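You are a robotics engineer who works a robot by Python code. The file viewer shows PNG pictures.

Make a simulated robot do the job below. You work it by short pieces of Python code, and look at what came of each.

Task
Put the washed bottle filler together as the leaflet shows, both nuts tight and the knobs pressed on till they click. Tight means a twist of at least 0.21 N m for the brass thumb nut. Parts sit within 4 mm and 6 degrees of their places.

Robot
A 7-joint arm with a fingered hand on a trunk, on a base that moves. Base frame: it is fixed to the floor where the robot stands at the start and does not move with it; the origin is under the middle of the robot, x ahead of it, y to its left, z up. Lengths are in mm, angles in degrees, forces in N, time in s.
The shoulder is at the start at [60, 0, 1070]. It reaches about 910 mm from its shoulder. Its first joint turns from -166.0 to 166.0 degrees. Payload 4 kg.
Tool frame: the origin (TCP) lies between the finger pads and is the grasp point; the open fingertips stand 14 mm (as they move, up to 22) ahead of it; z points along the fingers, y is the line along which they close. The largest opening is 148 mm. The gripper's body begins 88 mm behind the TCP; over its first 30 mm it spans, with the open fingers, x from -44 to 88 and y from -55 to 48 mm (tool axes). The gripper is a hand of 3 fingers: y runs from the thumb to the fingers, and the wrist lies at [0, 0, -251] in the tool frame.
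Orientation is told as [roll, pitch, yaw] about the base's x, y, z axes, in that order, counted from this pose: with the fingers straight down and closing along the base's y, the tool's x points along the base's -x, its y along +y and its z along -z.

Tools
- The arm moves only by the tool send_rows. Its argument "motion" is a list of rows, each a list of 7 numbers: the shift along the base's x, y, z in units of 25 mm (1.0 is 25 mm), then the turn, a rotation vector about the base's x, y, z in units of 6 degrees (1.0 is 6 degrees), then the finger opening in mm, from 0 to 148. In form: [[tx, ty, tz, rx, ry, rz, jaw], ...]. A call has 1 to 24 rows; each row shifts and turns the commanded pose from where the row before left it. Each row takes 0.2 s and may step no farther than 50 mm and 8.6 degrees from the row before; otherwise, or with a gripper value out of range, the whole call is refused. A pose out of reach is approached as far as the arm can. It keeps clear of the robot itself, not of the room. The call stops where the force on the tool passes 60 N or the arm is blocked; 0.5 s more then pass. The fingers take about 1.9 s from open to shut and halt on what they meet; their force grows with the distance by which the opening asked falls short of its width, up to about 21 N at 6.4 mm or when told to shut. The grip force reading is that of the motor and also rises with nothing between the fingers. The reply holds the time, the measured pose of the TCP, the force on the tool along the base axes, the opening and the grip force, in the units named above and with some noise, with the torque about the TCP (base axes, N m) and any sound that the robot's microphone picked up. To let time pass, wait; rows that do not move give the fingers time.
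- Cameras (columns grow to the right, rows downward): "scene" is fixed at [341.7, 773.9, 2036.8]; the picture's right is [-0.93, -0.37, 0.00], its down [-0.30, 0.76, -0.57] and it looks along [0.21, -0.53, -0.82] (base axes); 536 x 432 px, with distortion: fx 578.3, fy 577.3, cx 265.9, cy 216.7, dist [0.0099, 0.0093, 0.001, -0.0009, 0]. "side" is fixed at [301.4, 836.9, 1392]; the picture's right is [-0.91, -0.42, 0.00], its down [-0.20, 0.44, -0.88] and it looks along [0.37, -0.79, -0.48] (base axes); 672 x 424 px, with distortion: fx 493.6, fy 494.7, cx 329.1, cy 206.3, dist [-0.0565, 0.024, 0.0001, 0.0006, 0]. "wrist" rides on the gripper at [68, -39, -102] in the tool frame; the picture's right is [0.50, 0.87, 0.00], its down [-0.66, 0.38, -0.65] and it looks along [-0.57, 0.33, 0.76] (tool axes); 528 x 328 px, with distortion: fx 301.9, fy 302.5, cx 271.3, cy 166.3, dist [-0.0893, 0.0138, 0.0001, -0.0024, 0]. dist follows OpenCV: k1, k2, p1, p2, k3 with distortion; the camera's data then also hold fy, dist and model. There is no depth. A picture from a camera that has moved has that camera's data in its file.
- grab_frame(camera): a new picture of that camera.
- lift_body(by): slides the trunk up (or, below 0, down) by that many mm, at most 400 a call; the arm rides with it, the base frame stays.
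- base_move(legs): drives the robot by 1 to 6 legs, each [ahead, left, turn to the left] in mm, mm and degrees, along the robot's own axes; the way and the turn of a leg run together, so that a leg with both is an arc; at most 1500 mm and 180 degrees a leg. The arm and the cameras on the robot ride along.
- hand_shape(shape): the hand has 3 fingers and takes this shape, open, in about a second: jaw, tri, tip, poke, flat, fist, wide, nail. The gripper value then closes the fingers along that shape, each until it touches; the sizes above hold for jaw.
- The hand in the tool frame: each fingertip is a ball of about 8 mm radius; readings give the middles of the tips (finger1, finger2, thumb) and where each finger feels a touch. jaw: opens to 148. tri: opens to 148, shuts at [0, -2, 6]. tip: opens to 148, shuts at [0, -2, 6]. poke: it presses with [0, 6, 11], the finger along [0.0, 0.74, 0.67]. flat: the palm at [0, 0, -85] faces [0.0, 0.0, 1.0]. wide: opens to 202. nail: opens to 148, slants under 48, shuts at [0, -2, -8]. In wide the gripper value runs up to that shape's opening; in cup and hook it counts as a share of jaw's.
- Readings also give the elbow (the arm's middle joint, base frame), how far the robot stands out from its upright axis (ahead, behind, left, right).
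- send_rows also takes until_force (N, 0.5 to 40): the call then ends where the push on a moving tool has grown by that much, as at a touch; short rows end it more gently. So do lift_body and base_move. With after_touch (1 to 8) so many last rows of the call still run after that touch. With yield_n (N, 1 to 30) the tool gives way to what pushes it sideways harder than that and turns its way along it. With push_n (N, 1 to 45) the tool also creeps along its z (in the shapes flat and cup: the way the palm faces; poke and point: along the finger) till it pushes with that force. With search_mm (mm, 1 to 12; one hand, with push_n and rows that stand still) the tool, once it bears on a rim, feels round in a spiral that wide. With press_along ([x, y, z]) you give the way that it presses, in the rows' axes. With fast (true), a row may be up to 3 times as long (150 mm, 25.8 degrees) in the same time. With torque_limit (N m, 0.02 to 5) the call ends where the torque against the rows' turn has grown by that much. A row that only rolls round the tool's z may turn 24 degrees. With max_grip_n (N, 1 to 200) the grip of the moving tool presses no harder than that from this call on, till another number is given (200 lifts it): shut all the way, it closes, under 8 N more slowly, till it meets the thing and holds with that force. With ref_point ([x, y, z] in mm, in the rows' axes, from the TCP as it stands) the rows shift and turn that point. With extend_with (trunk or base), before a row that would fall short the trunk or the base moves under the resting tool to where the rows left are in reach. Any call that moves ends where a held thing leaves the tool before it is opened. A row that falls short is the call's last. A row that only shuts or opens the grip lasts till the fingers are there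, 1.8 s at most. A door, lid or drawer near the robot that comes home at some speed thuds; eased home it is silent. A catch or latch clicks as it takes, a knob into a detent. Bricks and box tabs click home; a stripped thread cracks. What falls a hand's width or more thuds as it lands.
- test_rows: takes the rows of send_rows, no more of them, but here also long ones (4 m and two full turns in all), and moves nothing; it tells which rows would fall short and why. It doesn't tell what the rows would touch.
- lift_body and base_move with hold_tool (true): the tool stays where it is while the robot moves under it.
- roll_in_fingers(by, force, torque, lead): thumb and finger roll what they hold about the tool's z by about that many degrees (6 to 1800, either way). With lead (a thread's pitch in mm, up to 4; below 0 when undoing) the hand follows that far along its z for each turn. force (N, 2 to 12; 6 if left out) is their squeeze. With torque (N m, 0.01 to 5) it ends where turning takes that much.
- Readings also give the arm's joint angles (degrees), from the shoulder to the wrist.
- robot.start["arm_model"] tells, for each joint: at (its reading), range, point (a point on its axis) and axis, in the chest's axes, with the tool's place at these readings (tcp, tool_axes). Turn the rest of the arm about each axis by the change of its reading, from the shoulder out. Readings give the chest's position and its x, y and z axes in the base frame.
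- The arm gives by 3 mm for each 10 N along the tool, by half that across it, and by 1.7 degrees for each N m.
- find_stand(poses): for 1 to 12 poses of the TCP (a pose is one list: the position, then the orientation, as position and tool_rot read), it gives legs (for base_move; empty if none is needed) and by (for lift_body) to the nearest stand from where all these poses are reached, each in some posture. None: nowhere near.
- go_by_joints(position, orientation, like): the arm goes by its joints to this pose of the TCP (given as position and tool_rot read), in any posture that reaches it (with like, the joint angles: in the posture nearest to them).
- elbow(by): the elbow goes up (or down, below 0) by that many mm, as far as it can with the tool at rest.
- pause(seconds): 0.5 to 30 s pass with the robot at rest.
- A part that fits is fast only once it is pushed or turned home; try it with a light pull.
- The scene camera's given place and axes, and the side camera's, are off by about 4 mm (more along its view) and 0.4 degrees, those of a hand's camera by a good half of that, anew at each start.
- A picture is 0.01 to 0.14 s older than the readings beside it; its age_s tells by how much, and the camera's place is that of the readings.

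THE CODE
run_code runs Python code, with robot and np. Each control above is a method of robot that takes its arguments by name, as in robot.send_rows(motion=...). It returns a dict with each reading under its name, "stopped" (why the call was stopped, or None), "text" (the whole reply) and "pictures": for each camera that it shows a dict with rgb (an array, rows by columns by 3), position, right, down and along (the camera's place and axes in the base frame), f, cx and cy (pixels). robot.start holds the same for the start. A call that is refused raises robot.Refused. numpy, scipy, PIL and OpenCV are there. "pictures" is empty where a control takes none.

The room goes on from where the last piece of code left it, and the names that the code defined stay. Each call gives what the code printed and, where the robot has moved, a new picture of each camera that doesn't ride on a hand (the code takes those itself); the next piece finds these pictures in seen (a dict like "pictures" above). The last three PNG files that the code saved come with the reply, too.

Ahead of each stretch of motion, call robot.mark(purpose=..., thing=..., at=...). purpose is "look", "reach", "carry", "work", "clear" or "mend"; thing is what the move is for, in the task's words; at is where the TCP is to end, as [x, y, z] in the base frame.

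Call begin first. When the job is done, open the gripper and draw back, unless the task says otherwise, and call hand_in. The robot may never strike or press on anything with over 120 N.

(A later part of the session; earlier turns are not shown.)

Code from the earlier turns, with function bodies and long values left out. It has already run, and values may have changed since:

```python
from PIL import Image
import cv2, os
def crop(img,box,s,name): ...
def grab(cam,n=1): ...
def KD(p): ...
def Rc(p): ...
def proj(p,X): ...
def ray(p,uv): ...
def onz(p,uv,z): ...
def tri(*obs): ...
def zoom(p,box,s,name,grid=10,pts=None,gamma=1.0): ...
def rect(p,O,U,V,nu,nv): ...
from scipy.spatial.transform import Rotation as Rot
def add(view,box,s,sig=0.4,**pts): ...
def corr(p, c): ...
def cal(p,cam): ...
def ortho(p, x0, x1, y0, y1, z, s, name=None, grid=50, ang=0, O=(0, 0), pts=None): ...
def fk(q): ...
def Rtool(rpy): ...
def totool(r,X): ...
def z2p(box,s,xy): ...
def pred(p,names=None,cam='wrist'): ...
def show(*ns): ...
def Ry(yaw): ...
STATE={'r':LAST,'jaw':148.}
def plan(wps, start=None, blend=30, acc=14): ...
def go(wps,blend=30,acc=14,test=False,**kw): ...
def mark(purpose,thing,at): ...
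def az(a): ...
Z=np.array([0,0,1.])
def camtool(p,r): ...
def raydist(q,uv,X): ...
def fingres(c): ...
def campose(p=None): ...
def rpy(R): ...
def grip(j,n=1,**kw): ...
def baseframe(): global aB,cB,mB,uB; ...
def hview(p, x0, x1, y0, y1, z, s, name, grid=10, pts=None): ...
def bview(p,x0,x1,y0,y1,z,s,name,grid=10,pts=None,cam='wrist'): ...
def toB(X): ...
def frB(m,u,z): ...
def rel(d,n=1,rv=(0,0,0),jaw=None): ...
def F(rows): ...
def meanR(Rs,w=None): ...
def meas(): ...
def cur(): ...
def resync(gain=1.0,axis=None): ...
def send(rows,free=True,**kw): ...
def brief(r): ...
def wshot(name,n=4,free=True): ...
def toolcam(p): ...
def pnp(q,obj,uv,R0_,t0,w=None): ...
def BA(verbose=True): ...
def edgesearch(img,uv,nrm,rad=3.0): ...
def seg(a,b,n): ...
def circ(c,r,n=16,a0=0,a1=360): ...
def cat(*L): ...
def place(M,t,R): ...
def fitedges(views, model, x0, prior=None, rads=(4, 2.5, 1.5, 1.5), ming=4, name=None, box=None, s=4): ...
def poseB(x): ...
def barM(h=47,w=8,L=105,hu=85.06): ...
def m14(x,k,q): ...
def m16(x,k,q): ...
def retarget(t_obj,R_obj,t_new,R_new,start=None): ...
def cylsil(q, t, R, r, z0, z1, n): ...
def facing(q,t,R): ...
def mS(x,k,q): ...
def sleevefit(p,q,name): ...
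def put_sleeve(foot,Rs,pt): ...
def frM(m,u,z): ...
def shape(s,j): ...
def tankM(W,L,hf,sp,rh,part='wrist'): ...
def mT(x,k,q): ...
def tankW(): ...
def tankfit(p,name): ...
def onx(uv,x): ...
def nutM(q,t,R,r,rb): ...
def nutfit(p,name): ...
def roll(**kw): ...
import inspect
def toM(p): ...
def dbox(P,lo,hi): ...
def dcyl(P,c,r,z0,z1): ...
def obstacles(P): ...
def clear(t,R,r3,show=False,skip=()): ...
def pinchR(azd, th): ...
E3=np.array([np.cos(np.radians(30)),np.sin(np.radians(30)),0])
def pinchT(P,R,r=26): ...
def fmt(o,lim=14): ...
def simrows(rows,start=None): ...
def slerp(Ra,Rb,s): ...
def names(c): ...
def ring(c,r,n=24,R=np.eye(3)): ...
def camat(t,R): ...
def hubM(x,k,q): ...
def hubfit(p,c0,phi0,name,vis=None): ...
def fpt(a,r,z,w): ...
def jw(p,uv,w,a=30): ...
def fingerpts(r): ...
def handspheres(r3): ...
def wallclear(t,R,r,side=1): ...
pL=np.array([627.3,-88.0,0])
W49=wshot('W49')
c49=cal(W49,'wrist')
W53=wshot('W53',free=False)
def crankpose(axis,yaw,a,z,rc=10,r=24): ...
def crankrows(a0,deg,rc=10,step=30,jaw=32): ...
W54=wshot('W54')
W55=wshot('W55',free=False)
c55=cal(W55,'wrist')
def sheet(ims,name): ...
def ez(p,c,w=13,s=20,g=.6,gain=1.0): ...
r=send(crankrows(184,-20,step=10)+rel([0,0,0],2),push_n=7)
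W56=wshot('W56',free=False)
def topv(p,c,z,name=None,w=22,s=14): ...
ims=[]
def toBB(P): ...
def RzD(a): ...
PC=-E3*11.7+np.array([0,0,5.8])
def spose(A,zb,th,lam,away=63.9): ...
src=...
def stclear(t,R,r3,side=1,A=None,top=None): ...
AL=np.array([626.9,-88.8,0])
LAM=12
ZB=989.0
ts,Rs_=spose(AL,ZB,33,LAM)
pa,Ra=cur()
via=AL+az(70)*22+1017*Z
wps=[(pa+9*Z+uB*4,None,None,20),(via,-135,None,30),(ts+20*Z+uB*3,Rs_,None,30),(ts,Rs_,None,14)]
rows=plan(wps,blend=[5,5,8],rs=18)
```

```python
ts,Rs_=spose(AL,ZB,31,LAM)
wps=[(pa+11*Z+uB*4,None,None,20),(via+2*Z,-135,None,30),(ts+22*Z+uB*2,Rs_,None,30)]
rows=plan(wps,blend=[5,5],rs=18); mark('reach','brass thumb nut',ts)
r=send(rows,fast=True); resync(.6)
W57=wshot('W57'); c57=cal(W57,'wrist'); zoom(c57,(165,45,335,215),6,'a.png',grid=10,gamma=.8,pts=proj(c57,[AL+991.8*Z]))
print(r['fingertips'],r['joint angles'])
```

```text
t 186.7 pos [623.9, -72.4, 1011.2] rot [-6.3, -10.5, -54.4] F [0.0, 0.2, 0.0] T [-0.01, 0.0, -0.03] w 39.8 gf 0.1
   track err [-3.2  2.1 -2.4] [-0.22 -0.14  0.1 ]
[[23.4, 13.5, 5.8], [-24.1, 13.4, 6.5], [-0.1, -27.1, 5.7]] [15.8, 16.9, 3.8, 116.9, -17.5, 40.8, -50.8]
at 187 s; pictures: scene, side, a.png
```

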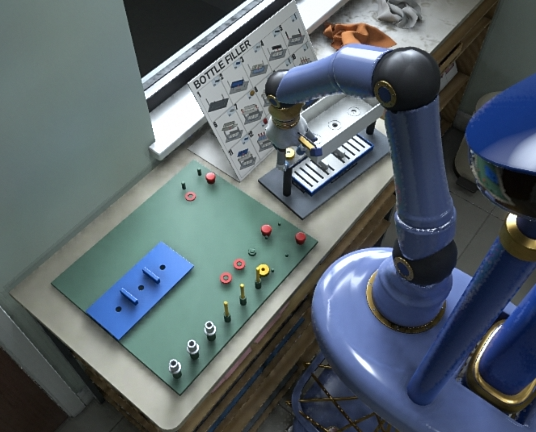

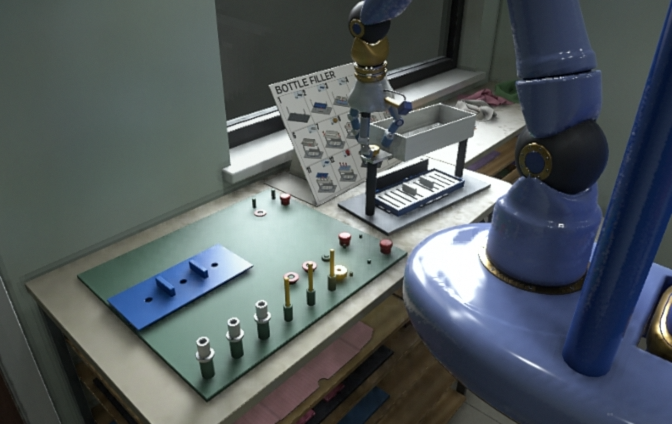

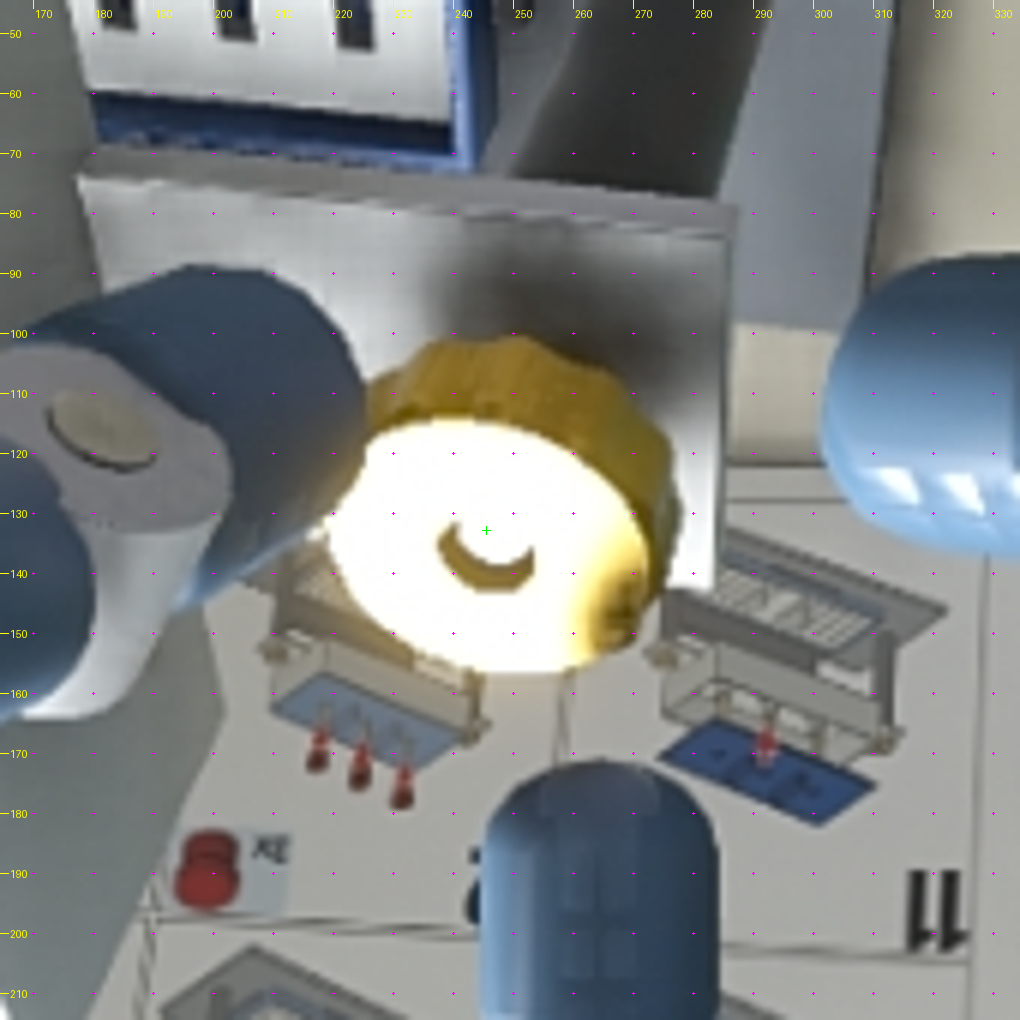

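```python
AL=onz(c57,[246.7,133.7],991.8)*[1,1,0]; print(AL)
STATE['cp']=campose(W57)[0]
ts,Rs_=spose(AL,ZB,31,LAM)
r=send(plan([(ts+8*Z,Rs_,None,10),(ts,Rs_,None,6)],blend=3,acc=8),until_force=4)
assert not r['stopped']
def strokerows(A,z0,z1,th0,th1,n,jaw,away=63.9,lam=None,start=None,ease=False):
    lam=LAM if lam is None else lam; pp,RR=start or cur(); rows=[]
    for k in range(1,n+1):
        s=k/n; s=(.5*s+.5*(3*s*s-2*s**3)) if ease else s; p,R=spose(A,z0+(z1-z0)*s,th0+(th1-th0)*s,lam,away)
        rows.append([*((p-pp)/25),*(np.degrees(Rot.from_matrix(R@RR.T).as_rotvec())/6),jaw]); pp,RR=p,R
    return rows,(pp,RR)
mark('work','brass thumb nut',spose(AL,ZB,-31,LAM)[0])
r=grip(24,1,max_grip_n=8); print(r['text'])
Wa=wshot('Wa',free=False)
rows,_=strokerows(AL,ZB,ZB-1.0,31,-31,8,24); r=send(rows,free=False,torque_limit=.2); print(r['text'])
Wb=wshot('Wb',free=False)
sheet([zoom(p,(195,95,305,195),7,None,grid=10,gamma=.9) for p in (Wa,Wb)],'a.png')
```

```text
[627.53091137 -88.47014226   0.        ]
t 187.8 pos [626.6, -74.1, 991.7] rot [-6.3, -10.4, -54.6] F [0.0, -0.8, 0.4] T [-0.01, 0.03, -0.02] w 39.9 gf 0.1
   | touch: [-, -, [-3.6, -21.0, 5.7]]
   track err [ 0.3  0.8 -1. ] [-0.25  0.01 -0.06]
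t 188.9 pos [626.4, -75.9, 990.0] rot [-6.4, -10.6, -54.7] F [-2.1, -0.7, 0.1] T [-0.03, -0.01, -0.02] w 31.4 gf 6.2
   | mean force: [-1.3, -0.83, 0.36]
   | touch: [-, [-16.1, 6.0, 6.2], [-1.6, -19.3, 5.7]]
   tips [[15.7, 9.5, 4.0], [-19.3, 11.8, 5.3], [-1.3, -24.9, 6.5]]
t: 188.9
position: [626.4, -75.9, 990.0]
tool_rot: [-6.4, -10.6, -54.7]
ft_force: [-2.1, -0.7, 0.1]
mean force: [-1.3, -0.83, 0.36]
torque: [-0.03, -0.01, -0.02]
grip_width: 31.4
grasp_force: 6.2
shape: tip
fingertips: [[15.7, 9.5, 4.0], [-19.3, 11.8, 5.3], [-1.3, -24.9, 6.5]]
touch: [-, [-16.1, 6.0, 6.2], [-1.6, -19.3, 5.7]]
joint angles: [15.3, 19.8, 3.2, 116.9, -18.6, 38.1, -49.3]
elbow: [403.0, 93.2, 1447.3]
joints allow a turn about the tool's z of: [290.0, -160.0]
trunk travel left (down, up): [-577.0, 13.0]
robot x, y, heading: [219.2, 184.6, -16.5]
stands out: [527.0, 335.0, 316.0, 310.0]
chest position: [220.3, 187.0, 1141.0]
chest axes: [[0.9594, -0.282, 0.0001], [0.282, 0.9594, 0.0002], [-0.0001, -0.0002, 1.0]]
t 191.0 pos [638.3, -81.9, 990.9] rot [-6.3, -10.5, -116.8] F [-1.7, -1.1, 0.9] T [0.04, -0.01, 0.03] w 31.3 gf 7.9
   | touch: [-, [-16.1, 6.9, 5.1], [-2.7, -18.7, 5.7]]
t: 191.0
position: [638.3, -81.9, 990.9]
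tool_rot: [-6.3, -10.5, -116.8]
ft_force: [-1.7, -1.1, 0.9]
torque: [0.04, -0.01, 0.03]
grip_width: 31.3
grasp_force: 7.9
shape: tip
fingertips: [[10.9, 5.8, 1.8], [-17.9, 13.2, 4.7], [-0.1, -25.2, 6.6]]
touch: [-, [-16.1, 6.9, 5.1], [-2.7, -18.7, 5.7]]
joint angles: [5.9, 29.3, -8.5, 101.7, -8.0, 55.5, 2.4]
elbow: [454.2, 91.5, 1415.9]
joints allow a turn about the tool's z of: [220.0, -220.0]
trunk travel left (down, up): [-577.0, 13.0]
robot x, y, heading: [219.3, 184.7, -16.5]
stands out: [562.0, 335.0, 316.0, 310.0]
chest position: [220.3, 187.1, 1141.0]
chest axes: [[0.9595, -0.2817, 0.0002], [0.2817, 0.9595, 0.0001], [-0.0002, -0.0001, 1.0]]
at 191 s; pictures: scene, side, a.png
```

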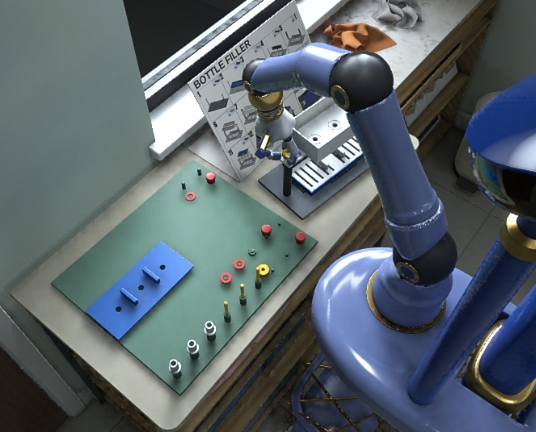

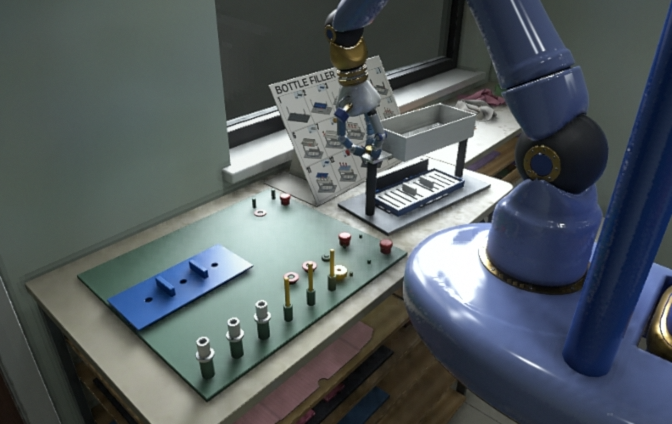

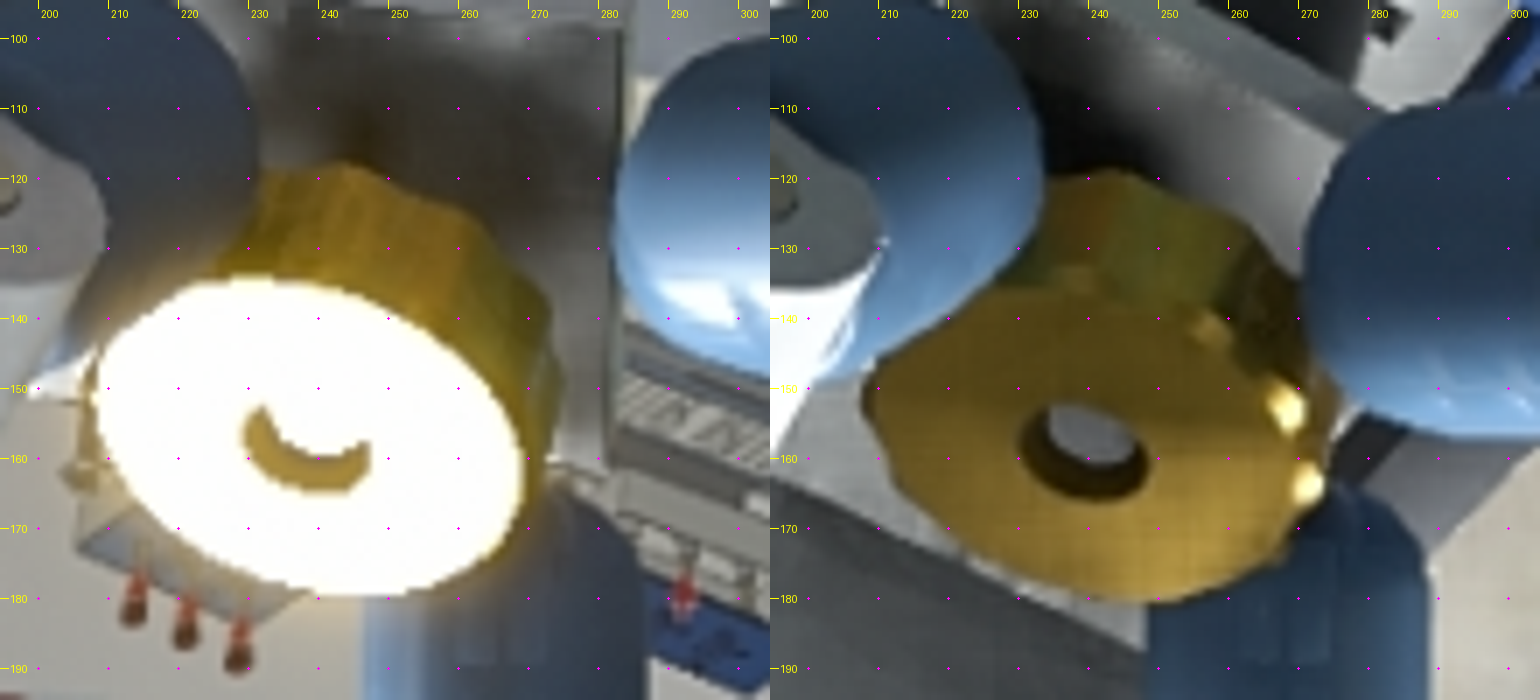

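```python
def depthfit(p,A,top,name=None,pt=991.8):
    q=cal(p,'wrist'); q['rgbf']=p['rgbf']*2; c=q['position']-A; a=np.degrees(np.arctan2(c[1],c[0]))+180
    def M(x,k,q): return cat(circ((x[0],x[1],x[2]),4.3,20,a-100,a+100),circ((x[0],x[1],pt),3.0,16,a-85,a+85))
    x=fitedges([q],M,[A[0],A[1],top],prior=[2,2,2],rads=(2.2,1.5,1.2,1.0),ming=3,name=name); return x
xb=depthfit(Wb,onz(cal(Wb,'wrist'),[241.3,156.5],991.8),993.8,'a.png')
print(onz(cal(Wa,'wrist'),[240,155],991.8))
def cycle(A,zb,dz,start,amp=31,away=63.9,n=5,op=41,cl=25):
    z0=zb+dz*0
    r1,s1=strokerows(A,z0-1,z0,-amp,amp,n,op,away,start=start,ease=True); r2,s2=strokerows(A,z0,z0-1-dz,amp,-amp,n,cl,away,start=s1,ease=True)
    return [[0,0,0,0,0,0,op]]+r1+[[0,0,0,0,0,0,cl]]+r2,s2
AL=np.array([627.2,-88.9,0]); ra,s_=cycle(AL,ZB,0,cur()); rb,s_=cycle(AL,ZB,0,s_)
r=send(ra+rb,free=False,fast=True,max_grip_n=9); print(r['text'])
Wc=wshot('Wc',free=False); zoom(Wc,(195,95,305,195),7,'c.png',grid=10,gamma=.9)
xc=depthfit(Wc,onz(cal(Wc,'wrist'),[241.3,156.5],991.8),993.3,'b.png')
```

```text
fit [627.62 -88.25 994.15] sd [0.05 0.09 0.11] n 36 med 0.06 out 0
[625.93646082 -87.20782298 991.8       ]
t 198.5 pos [639.1, -81.0, 989.6] rot [-6.3, -10.4, -117.2] F [0.3, -0.8, 0.0] T [-0.01, -0.01, 0.01] w 28.2 gf 9.2
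   | touch: [-, [-14.8, 6.3, 5.8], [-0.7, -17.6, 5.3]]
t: 198.5
position: [639.1, -81.0, 989.6]
tool_rot: [-6.3, -10.4, -117.2]
ft_force: [0.3, -0.8, 0.0]
torque: [-0.01, -0.01, 0.01]
grip_width: 28.2
grasp_force: 9.2
shape: tip
fingertips: [[8.2, 4.8, 1.0], [-15.1, 12.8, 4.0], [-0.3, -19.9, 5.1]]
touch: [-, [-14.8, 6.3, 5.8], [-0.7, -17.6, 5.3]]
joint angles: [5.6, 29.3, -8.8, 101.5, -7.7, 55.6, 2.5]
elbow: [457.3, 91.1, 1418.4]
joints allow a turn about the tool's z of: [220.0, -220.0]
trunk travel left (down, up): [-577.0, 13.0]
robot x, y, heading: [219.3, 184.7, -16.5]
stands out: [563.0, 335.0, 316.0, 310.0]
chest position: [220.4, 187.1, 1141.0]
chest axes: [[0.9595, -0.2817, 0.0001], [0.2817, 0.9595, 0.0001], [-0.0001, -0.0001, 1.0]]
fit [627.88 -86.36 993.69] sd [0.06 0.09 0.11] n 36 med 0.09 out 0
at 199 s; pictures: scene, side, a.png, c.png, b.png
```

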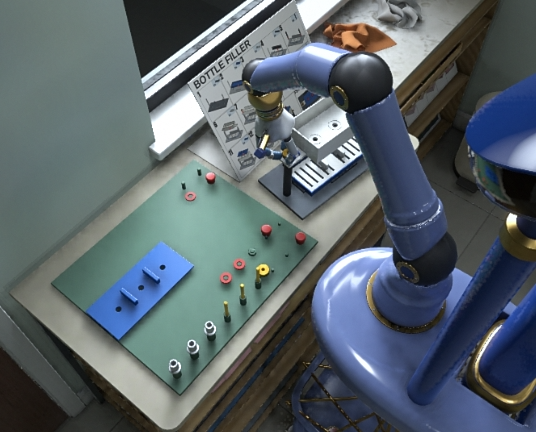

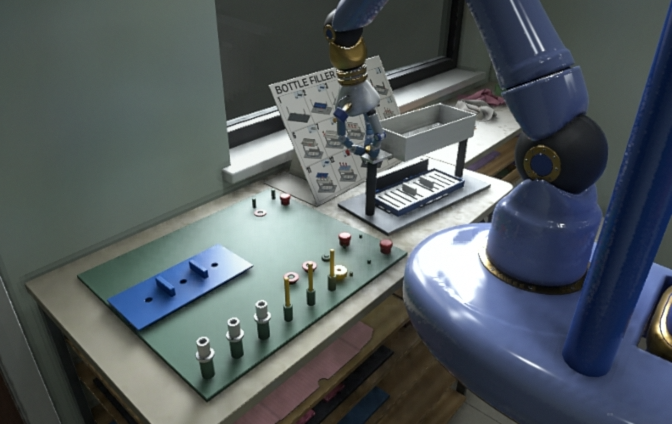

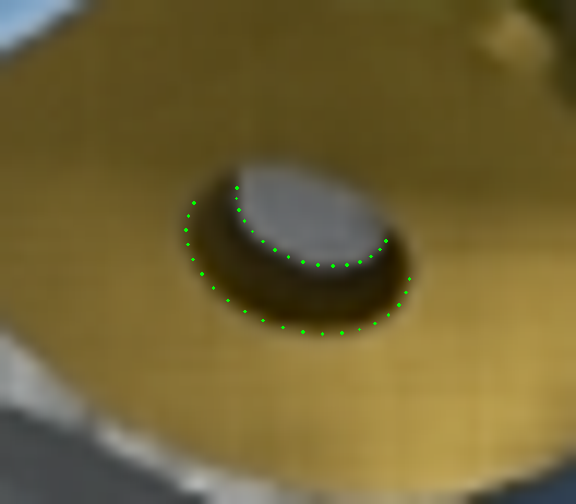

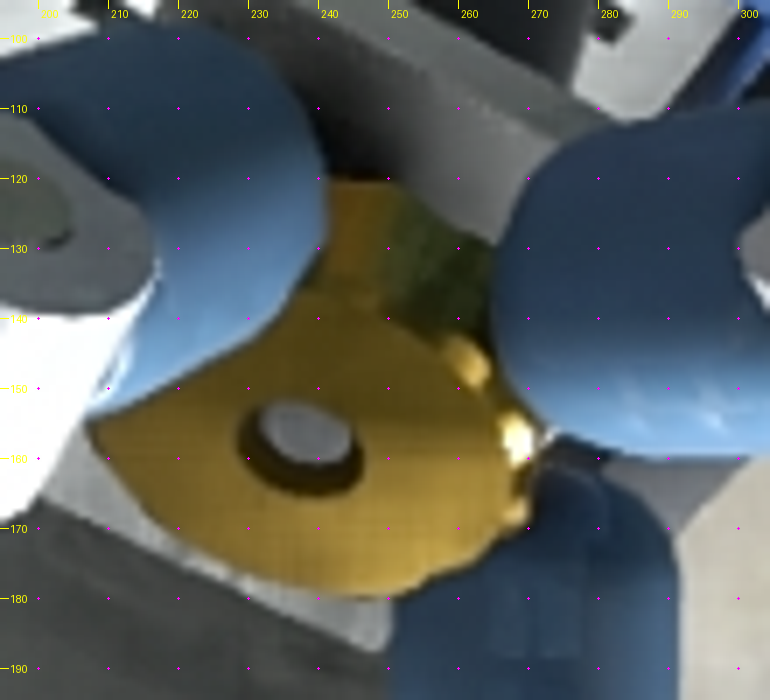

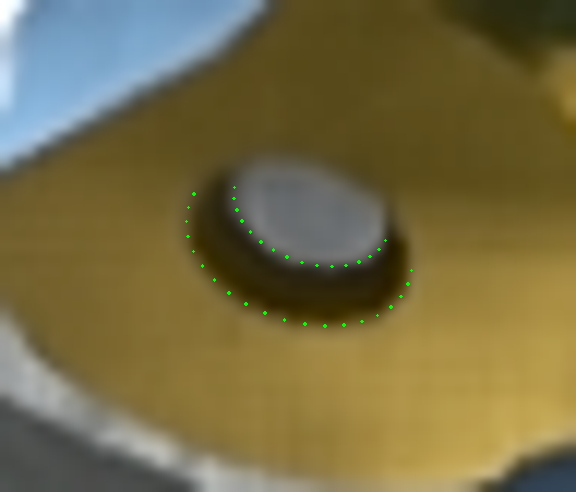

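```python
def rubpose(A,zb,psi,rho,R,r): return np.array([A[0],A[1],zb])+az(psi)*rho-R@np.array([0,-r,6.])
def rubclear(t,R,r,side,A,top):
    S,L=handspheres([r]*3); P=t+S[:,:3]@R.T; B=toBB(P)*[1,side,1]; oth=np.array([not l.startswith('f2') for l in L])
    o=[(dbox(B,*bx)-S[:,3]).min() for bx in (((-55.2,116,960),(54.2,119.7,1023)),((-21,119,968),(20,176.6,973.3)))]
    return o+[(dcyl(P,A,15,top-10,top)-S[:,3])[oth].min()]
for th in (-31,-15,0):
  for lam in (12,):
    for r_ in (28,32):
      R=RzD(th)@pinchR(63.9,-lam); aT=184+th
      for zb in (988.5,985.3):
        print(th,lam,r_,zb,[ (dp,np.min([rubclear(rubpose(AL,zb,aT+dp,rho,R,r_),R,r_,1,AL,zb+4.5) for rho in (19,24.5)],0).round(0).tolist()) for dp in (75,55,30,0,-40,-75)])
```

```text
-31 12 28 988.5 [(75, [-7.0, 5.0, 13.0]), (55, [-9.0, 3.0, 6.0]), (30, [-10.0, -3.0, 1.0]), (0, [-7.0, 1.0, 7.0]), (-40, [5.0, 5.0, 2.0]), (-75, [11.0, 6.0, 13.0])]
-31 12 28 985.3 [(75, [-7.0, 2.0, 13.0]), (55, [-9.0, 1.0, 6.0]), (30, [-10.0, -4.0, 1.0]), (0, [-8.0, -1.0, 7.0]), (-40, [4.0, 2.0, 2.0]), (-75, [10.0, 3.0, 13.0])]
-31 12 32 988.5 [(75, [-4.0, 5.0, 19.0]), (55, [-7.0, 5.0, 12.0]), (30, [-10.0, 1.0, 8.0]), (0, [-9.0, 4.0, 13.0]), (-40, [3.0, 5.0, 9.0]), (-75, [9.0, 6.0, 19.0])]
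-31 12 32 985.3 [(75, [-4.0, 2.0, 19.0]), (55, [-7.0, 2.0, 12.0]), (30, [-10.0, -0.0, 8.0]), (0, [-10.0, 2.0, 13.0]), (-40, [2.0, 2.0, 9.0]), (-75, [8.0, 3.0, 19.0])]
-15 12 28 988.5 [(75, [-9.0, 5.0, 13.0]), (55, [-10.0, 1.0, 6.0]), (30, [-8.0, -3.0, 1.0]), (0, [3.0, 4.0, 7.0]), (-40, [17.0, 5.0, 2.0]), (-75, [25.0, 5.0, 13.0])]
-15 12 28 985.3 [(75, [-9.0, 2.0, 13.0]), (55, [-10.0, -1.0, 6.0]), (30, [-8.0, -4.0, 1.0]), (0, [2.0, 2.0, 7.0]), (-40, [17.0, 2.0, 2.0]), (-75, [25.0, 2.0, 13.0])]
-15 12 32 988.5 [(75, [-7.0, 5.0, 19.0]), (55, [-10.0, 5.0, 12.0]), (30, [-9.0, -1.0, 8.0]), (0, [2.0, 5.0, 13.0]), (-40, [16.0, 5.0, 9.0]), (-75, [25.0, 5.0, 19.0])]
-15 12 32 985.3 [(75, [-7.0, 2.0, 19.0]), (55, [-10.0, 2.0, 12.0]), (30, [-9.0, -3.0, 8.0]), (0, [2.0, 2.0, 13.0]), (-40, [16.0, 2.0, 9.0]), (-75, [25.0, 2.0, 19.0])]
0 12 28 988.5 [(75, [2.0, 5.0, 13.0]), (55, [2.0, -2.0, 6.0]), (30, [5.0, -1.0, 1.0]), (0, [14.0, 5.0, 7.0]), (-40, [29.0, 5.0, 2.0]), (-75, [39.0, 5.0, 13.0])]
0 12 28 985.3 [(75, [2.0, 2.0, 13.0]), (55, [2.0, -3.0, 6.0]), (30, [5.0, -3.0, 1.0]), (0, [14.0, 2.0, 7.0]), (-40, [29.0, 2.0, 2.0]), (-75, [39.0, 2.0, 13.0])]
0 12 32 988.5 [(75, [3.0, 5.0, 19.0]), (55, [2.0, 2.0, 12.0]), (30, [5.0, 2.0, 8.0]), (0, [14.0, 5.0, 13.0]), (-40, [30.0, 5.0, 9.0]), (-75, [40.0, 5.0, 19.0])]
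0 12 32 985.3 [(75, [3.0, 2.0, 19.0]), (55, [2.0, 1.0, 12.0]), (30, [5.0, 1.0, 8.0]), (0, [14.0, 2.0, 13.0]), (-40, [30.0, 2.0, 9.0]), (-75, [40.0, 2.0, 19.0])]
at 199 s; pictures: none, as the robot has not moved
```

```python
def torows(poses,start=None):
    pp,RR=start or cur(); rows=[]
    for p,R,j in poses:
        rows.append([*((p-pp)/25),*(np.degrees(Rot.from_matrix(R@RR.T).as_rotvec())/6),j]); pp,RR=p,R
    return rows
RHO=18.5
def rubcycle(A,zb,dz,R,aT,r=33,a0=55,a1=-85,rho=None,back=True):
    rho=rho or RHO; P=[]
    for k,a in enumerate(np.linspace(a0-8,a1,6)): P.append((rubpose(A,zb-dz*k/5,aT+a,rho,R,r),R,2*(r-8)))
    P.append((rubpose(A,zb-dz,aT+a1-3,25.5,R,r),R,2*(r-8)))
    if back:
        for a,rr in zip(np.linspace(a1,a0,6)[1:],(26.5,26.5,26.5,26,24)): P.append((rubpose(A,zb-dz,aT+a,rr,R,r),R,2*(r-8)))
    return P
AL=np.array([627.5,-88.2,0]); RL=pinchR(63.9,-13); zb=989.6
P=[(cur()[0],cur()[1],41)]+[(*spose(AL,zb,th,12.5),41) for th in (-24,-16,-8)]
P+=[(rubpose(AL,zb,184+a,rr,RL,r_),RL,2*(r_-8)) for a,rr,r_ in ((-12,27,31),(12,27,33),(36,26,33),(55,24,33))]
print([np.round(rubclear(p,R,j/2+8,1,AL,993.7),0).tolist() for p,R,j in P])
mark('work','brass thumb nut',P[-1][0]); send(torows(P),free=False)
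P=rubcycle(AL,zb,.6,RL,184)+rubcycle(AL,zb-.6,.6,RL,184)
r=send(torows(P),free=False); print(r['text'])
Wd=wshot('Wd',free=False); zoom(Wd,(165,95,335,235),6,'a.png',grid=10,gamma=.9,pts=proj(cal(Wd,'wrist'),[AL+991.8*Z]))
```

```text
[[2.0, 6.0, 3.0], [8.0, 8.0, 2.0], [13.0, 8.0, 2.0], [19.0, 8.0, 2.0], [19.0, 8.0, 7.0], [10.0, 6.0, 10.0], [4.0, 2.0, 9.0], [4.0, 4.0, 14.0]]
t 201.4 pos [649.5, -105.0, 989.3] rot [-7.0, -11.1, -85.5] F [0.0, -1.1, 0.6] T [0.02, -0.04, 0.01] w 50.1 gf 0.1
t 206.7 pos [650.5, -104.4, 988.9] rot [-7.0, -11.1, -85.5] F [-0.1, 0.8, 0.2] T [-0.04, -0.02, 0.03] w 50.6 gf 0.1
t: 206.7
position: [650.5, -104.4, 988.9]
tool_rot: [-7.0, -11.1, -85.5]
ft_force: [-0.1, 0.8, 0.2]
torque: [-0.04, -0.02, 0.03]
grip_width: 50.6
grasp_force: 0.1
shape: tip
fingertips: [[28.8, 16.6, 6.5], [-28.9, 17.0, 6.4], [0.6, -32.6, 6.6]]
joint angles: [9.8, 28.6, -4.1, 102.9, -14.8, 49.1, -23.6]
elbow: [450.3, 86.4, 1419.9]
joints allow a turn about the tool's z of: [250.0, -180.0]
trunk travel left (down, up): [-577.0, 13.0]
robot x, y, heading: [219.2, 184.6, -16.5]
stands out: [559.0, 335.0, 316.0, 310.0]
chest position: [220.6, 187.2, 1141.0]
chest axes: [[0.9595, -0.2818, -0.0001], [0.2818, 0.9595, 0.0], [0.0001, 0.0, 1.0]]
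at 207 s; pictures: scene, side, a.png
```

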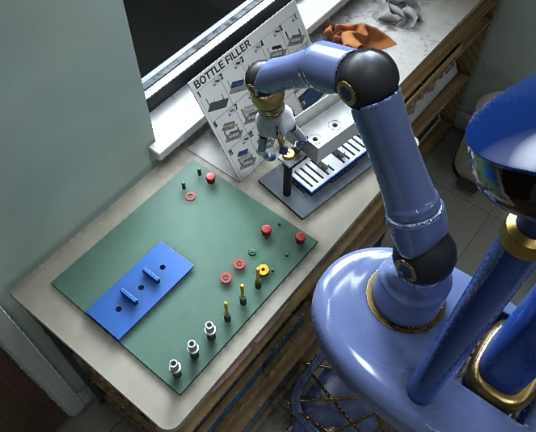

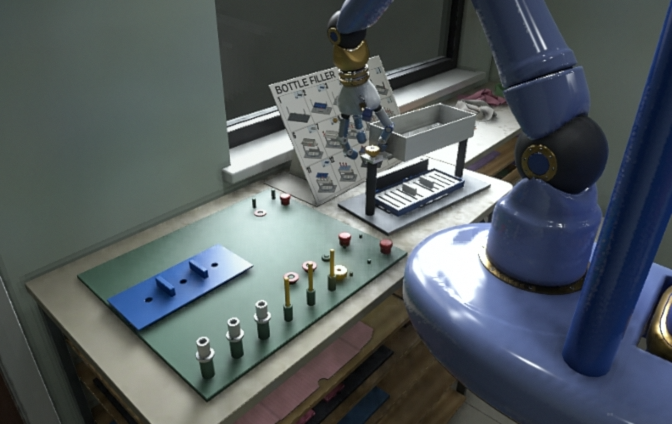

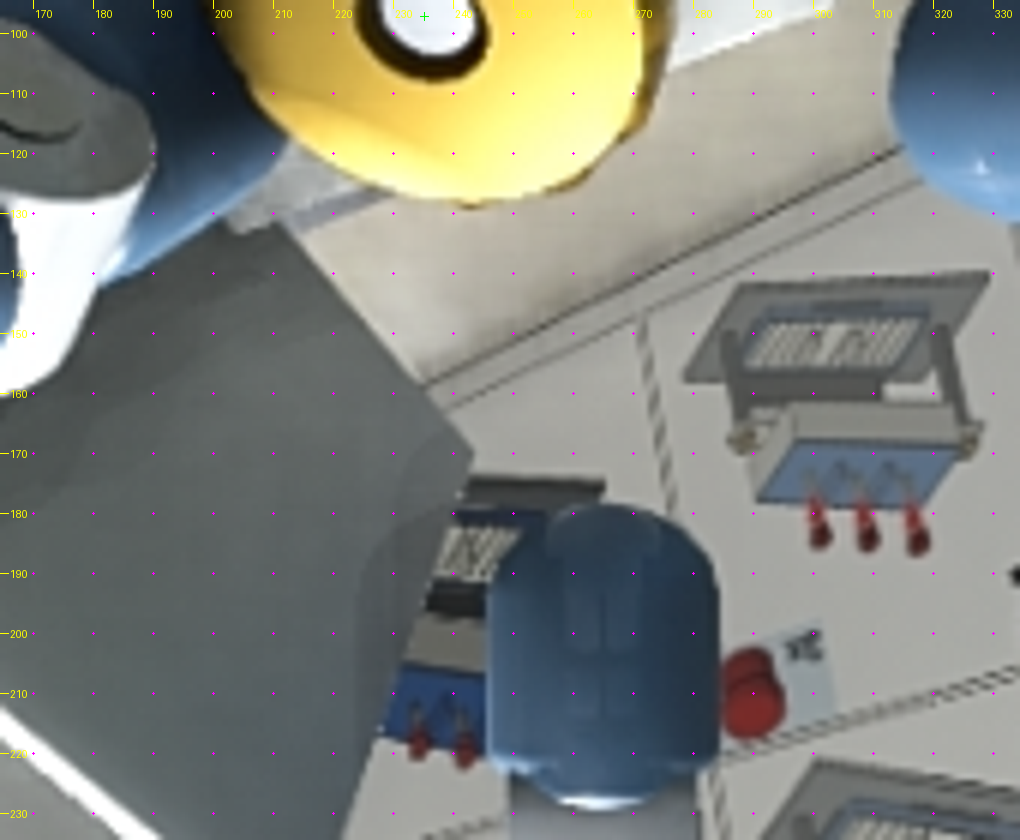

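```python
def depthfit(p,A,top,name=None,pt=991.8,gain=1):
    q=cal(p,'wrist'); q['rgbf']=p['rgbf']*gain; c=q['position']-A; a=np.degrees(np.arctan2(c[1],c[0]))+180
    def M(x,k,q): return cat(circ((x[0],x[1],x[2]),4.3,20,a-100,a+100),circ((x[0],x[1],pt),3.0,16,a-85,a+85))
    x=fitedges([q],M,[A[0],A[1],top],prior=[2,2,2],rads=(1.8,1.5,1.2,1.0),ming=3,name=name); return x
xd_=depthfit(Wd,onz(cal(Wd,'wrist'),[236.3,96.8],991.8),992.8,'a.png')
zoom(Wd,(185,45,295,145),9,'b.png',grid=10,gamma=.9)
```

```text
fit [627.55 -87.88 993.1 ] sd [0.04 0.07 0.11] n 36 med 0.07 out 0
at 207 s; pictures: a.png, b.png
```

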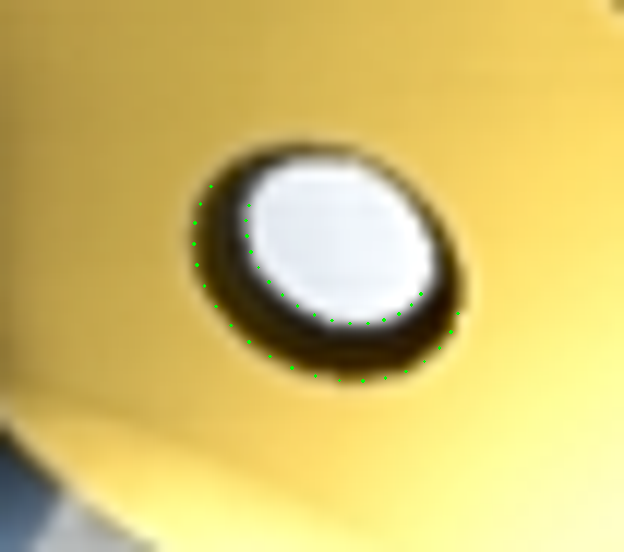

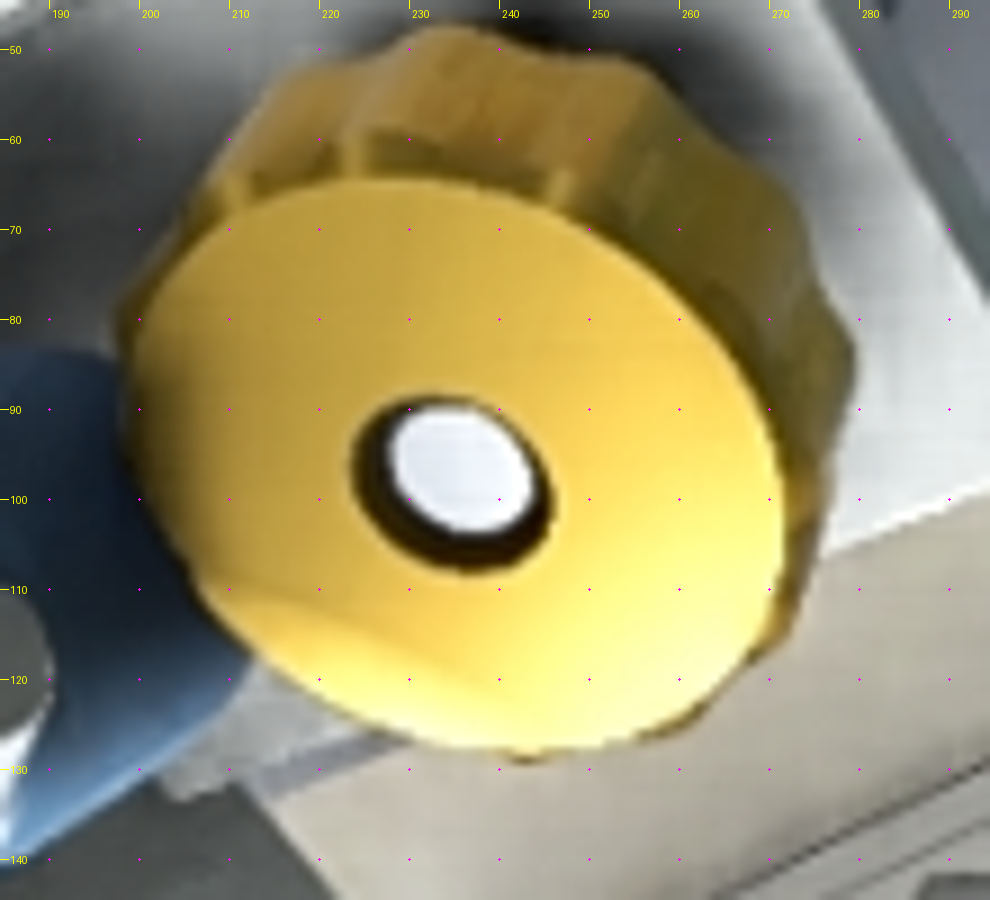

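```python
RHO=17.0; zb=988.6
P=rubcycle(AL,zb,.5,RL,184)
r=send(torows(P[:3]),free=False); print(r['fingertips']); F_=np.array(r['ft_force']); a_=184+np.linspace(47,-85,6)[2]; print('radial',F_@az(a_),'tang',F_@az(a_+90))
r=send(torows(P[3:]+rubcycle(AL,zb-.5,.5,RL,184)),free=False)
We=wshot('We',free=False); xe_=depthfit(We,onz(cal(We,'wrist'),[236.3,96.8],991.8),992.2,'a.png')
```

```text
t 207.8 pos [644.8, -85.7, 988.5] rot [-7.0, -11.2, -85.5] F [-4.9, -2.2, 0.0] T [-0.01, 0.03, 0.06] w 51.9 gf 0.1
   | touch: [-, -, [-0.8, -31.7, 5.8]]
[[28.8, 16.6, 6.5], [-28.9, 17.0, 6.4], [0.0, -37.1, 7.0]]
radial 4.8284784758202015 tang 2.352827152287438
t 212.4 pos [649.3, -104.5, 988.9] rot [-6.9, -11.2, -85.6] F [0.4, 0.2, -0.4] T [0.0, 0.04, 0.02] w 49.5 gf 0.1
fit [627.64 -87.57 990.01] sd [0.05 0.07 0.14] n 36 med 0.14 out 0
at 212 s; pictures: scene, side, a.png
```

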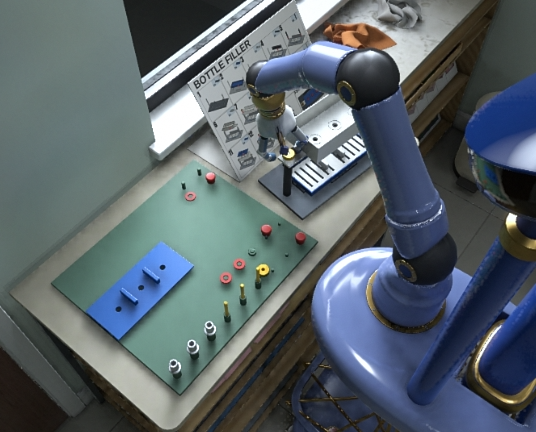

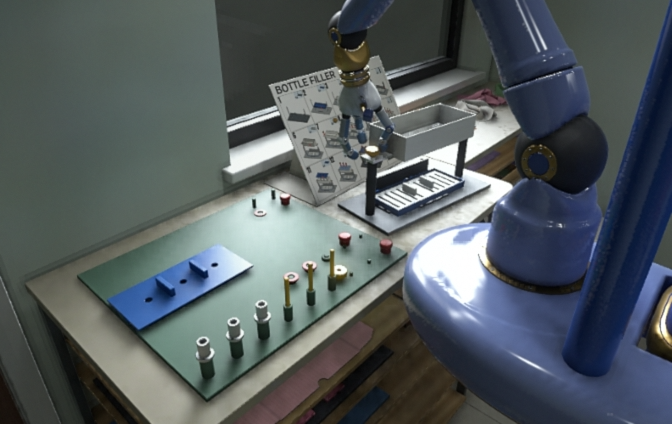

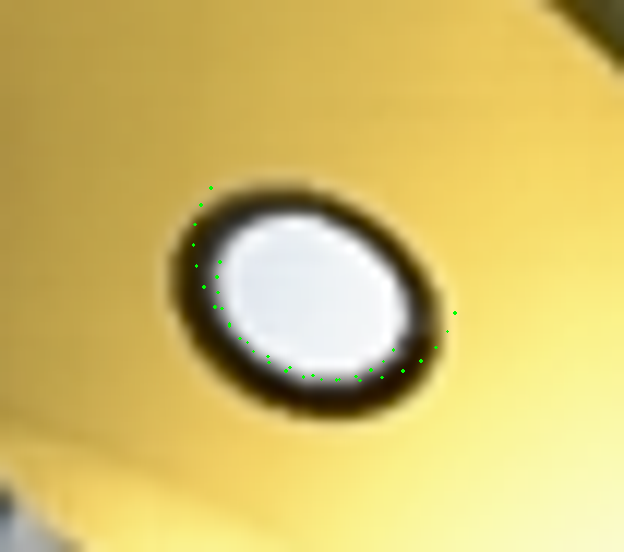

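```python
def depthfit(p,uv,top,name=None,pt=991.8,gain=1,span=180):
    q=cal(p,'wrist'); q['rgbf']=p['rgbf']*gain; A=onz(q,uv,pt); c=q['position']-A; a=np.degrees(np.arctan2(c[1],c[0]))+180
    def M(x,k,q): return cat(circ((x[0],x[1],x[2]),4.3,28,a-span,a+span),circ((x[0],x[1],pt),3.05,22,a-span,a+span))
    x=fitedges([q],M,[A[0],A[1],top],prior=[2,2,2],rads=(1.3,1.2,1.0),ming=3,name=name); return x
print(proj(cal(We,'wrist'),[np.r_[xe_[:2],991.8]])); depthfit(Wd,[235.7,96.6],993.1)
xe_=depthfit(We,[234.8,99.6],992.1,'a.png'); zoom(We,(185,45,295,145),9,'b.png',grid=10,gamma=.9)
```

```text
[[238.34214799  99.51452377]]
fit [627.55 -87.92 993.11] sd [0.03 0.06 0.11] n 50 med 0.14 out 0
fit [627.45 -87.78 992.15] sd [0.04 0.06 0.1 ] n 50 med 0.13 out 5
at 212 s; pictures: a.png, b.png
```

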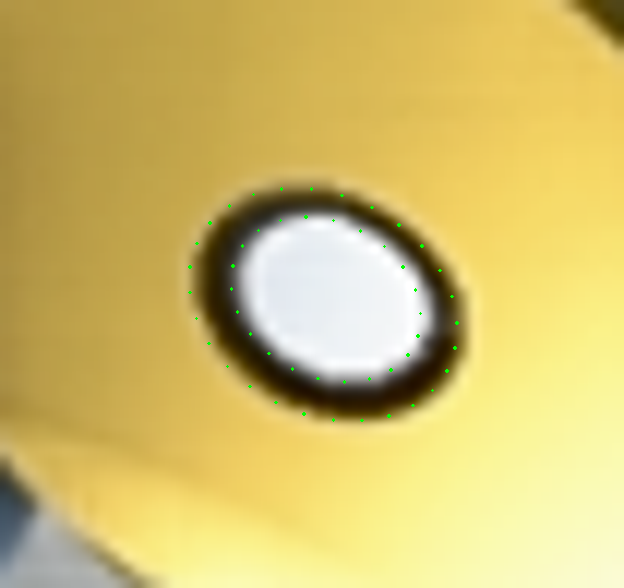

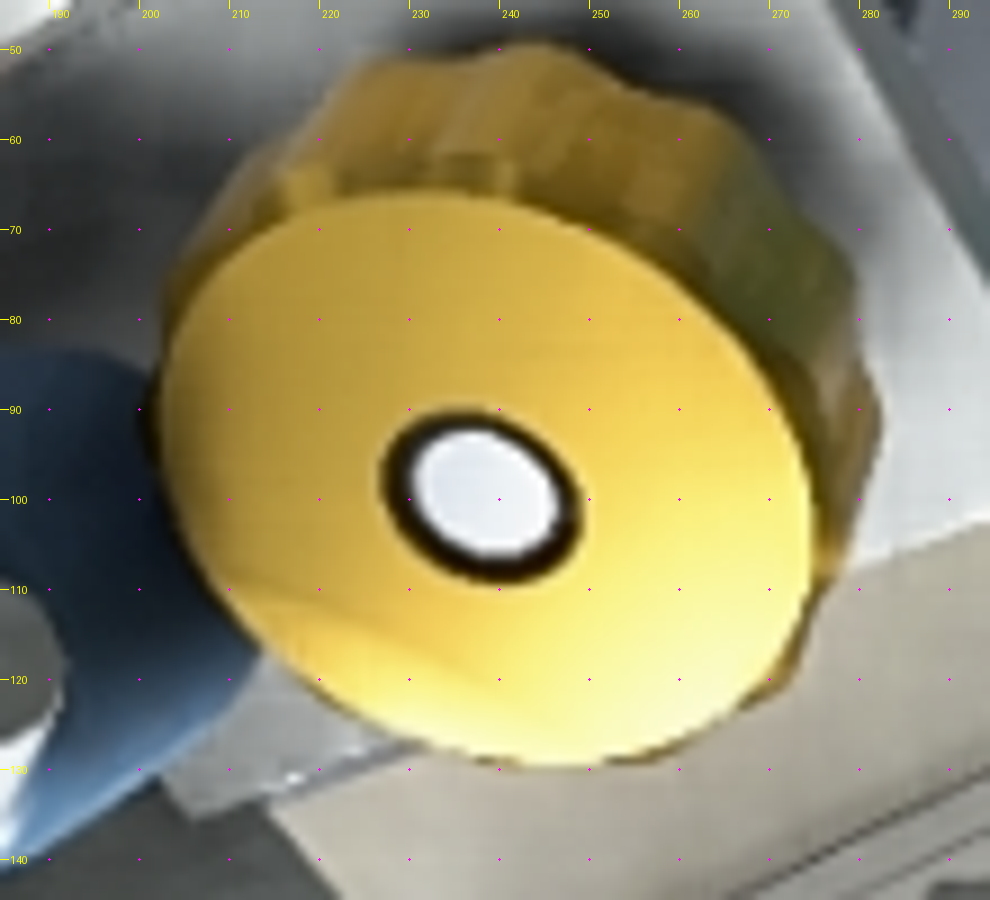

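```python
def blobuv(p,A):
    q=cal(p,'wrist'); u0=proj(q,[np.r_[A[:2],991.8]])[0]; im=p['rgbf']; x0,y0=int(u0[0])-14,int(u0[1])-14; s=im[y0:y0+29,x0:x0+29]
    m=(s[...,2]>0.85*s[...,0])&(s[...,2]>np.percentile(s[...,2],88)*.8); ys,xs_=np.nonzero(m); return [x0+xs_.mean(),y0+ys.mean()]
top=992.1; ims=[]
for it in range(2):
    zb=top-4; r=send(torows(rubcycle(AL,zb,.5,RL,184)+rubcycle(AL,zb-.5,.5,RL,184)),free=False)
    We=wshot('We',free=False); xe_=depthfit(We,blobuv(We,AL),top-1); ims.append(zoom(We,(195,55,285,135),8,None,grid=10,gamma=.9))
    new=xe_[2]; print('top',new)
    if top-new<0.5 or top-new>1.8: top=new; break
    top=new
sheet(ims,'a.png')
```

```text
t 217.7 pos [648.8, -104.0, 987.8] rot [-6.9, -11.2, -85.6] F [0.1, 0.2, 0.8] T [-0.05, -0.04, 0.05] w 50.0 gf 0.1
fit [627.63 -86.93 991.36] sd [0.03 0.06 0.09] n 50 med 0.08 out 0
top 991.3560169438429
t 222.8 pos [649.0, -104.6, 986.8] rot [-6.9, -11.2, -85.6] F [-0.6, -0.2, 0.3] T [0.0, 0.03, 0.01] w 49.9 gf 0.1
fit [627.15 -87.64 990.48] sd [0.04 0.08 0.14] n 50 med 0.26 out 0
top 990.4806450781441
at 223 s; pictures: scene, side, a.png
```

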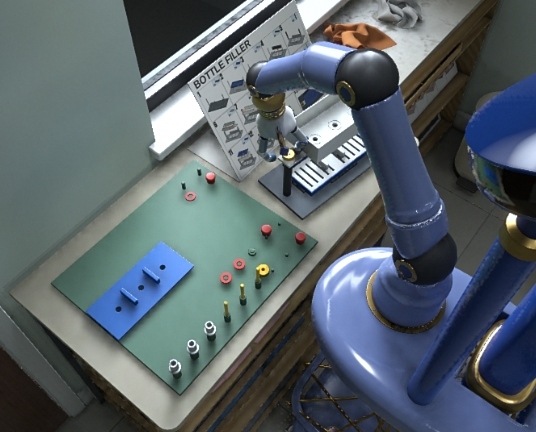

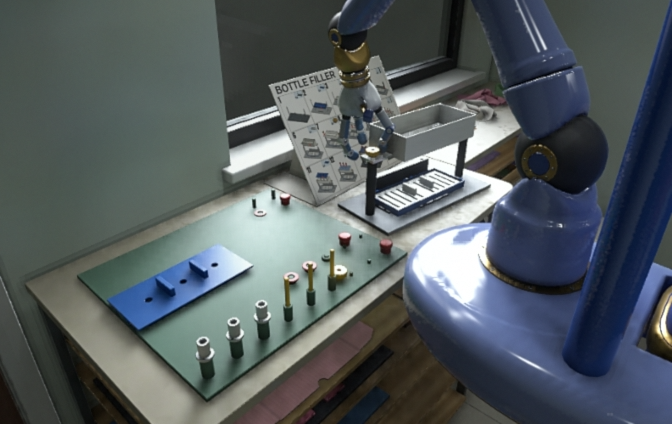

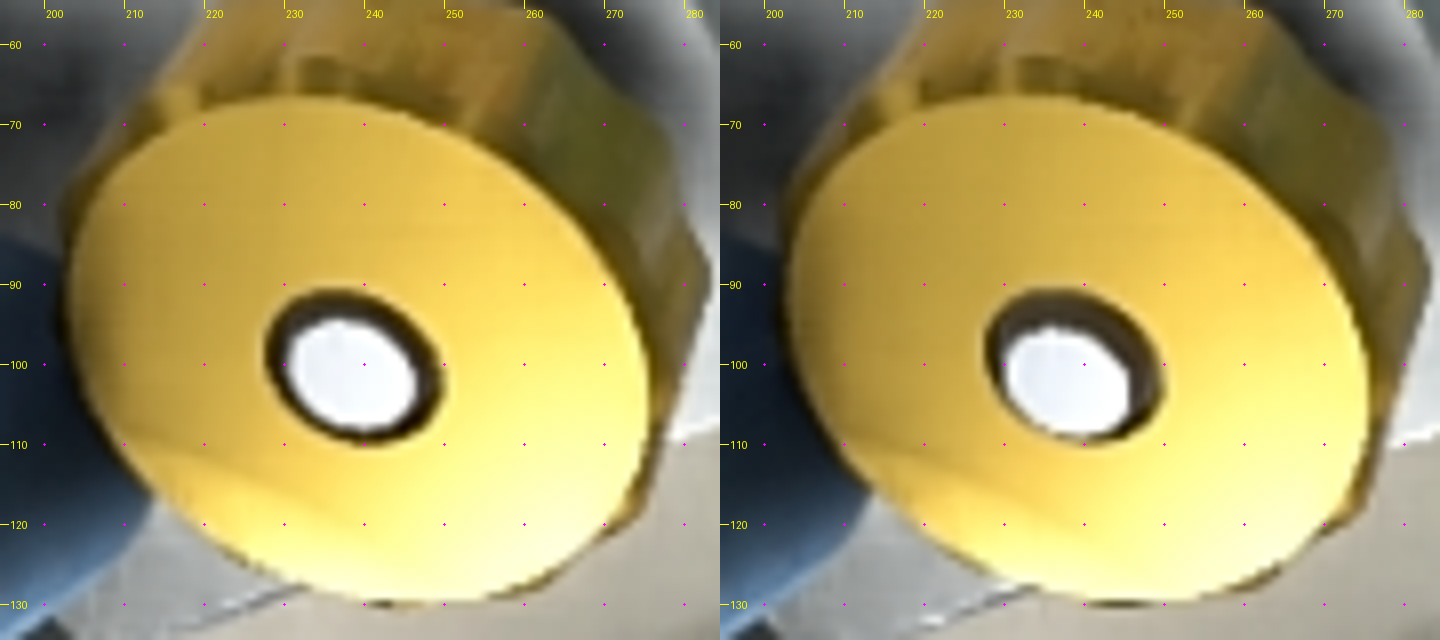

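```python
def depthfit2(p,A,top,name=None,pt=991.8):
    q=cal(p,'wrist'); q['rgbf']=p['rgbf']; A=onz(q,blobuv(p,A),pt); c=q['position']-A; a=np.degrees(np.arctan2(c[1],c[0]))
    def M(x,k,q): return cat(circ((x[0],x[1],x[2]),4.3,22,a-80,a+80),circ((x[0],x[1],pt),3.05,22,a-100,a+100))
    return fitedges([q],M,[A[0],A[1],top],prior=[2,2,2],rads=(1.5,1.2,1.0),ming=3,name=name)
Wp=We; x0_=depthfit2(Wp,AL,990.4)
zb=986.6; r=send(torows(rubcycle(AL,zb,.4,RL,184)+rubcycle(AL,zb-.4,.4,RL,184)),free=False)
We=wshot('We',free=False); x1_=depthfit2(We,AL,989.6,'b.png')
sheet([zoom(p,(195,45,290,135),8,None,grid=10,gamma=.9) for p in (Wp,We)],'a.png')
sd=cal(grab('side',10),'side'); uv=proj(sd,[AL+985*Z])[0].astype(int); zoom(sd,(uv[0]-22,uv[1]-18,uv[0]+22,uv[1]+18),24,'c.png',grid=5,gamma=.9,pts=proj(sd,[AL+991.8*Z,AL+973.3*Z]))
```

```text
fit [627.18 -87.79 990.42] sd [0.04 0.06 0.1 ] n 44 med 0.08 out 0
t 228.0 pos [650.3, -107.1, 986.0] rot [-6.9, -11.2, -85.6] F [-0.1, 0.3, 0.0] T [0.0, 0.0, 0.0] w 49.5 gf 0.0
fit [627.49 -88.43 989.41] sd [0.03 0.06 0.11] n 44 med 0.07 out 0
at 228 s; pictures: scene, side, b.png, a.png, c.png
```

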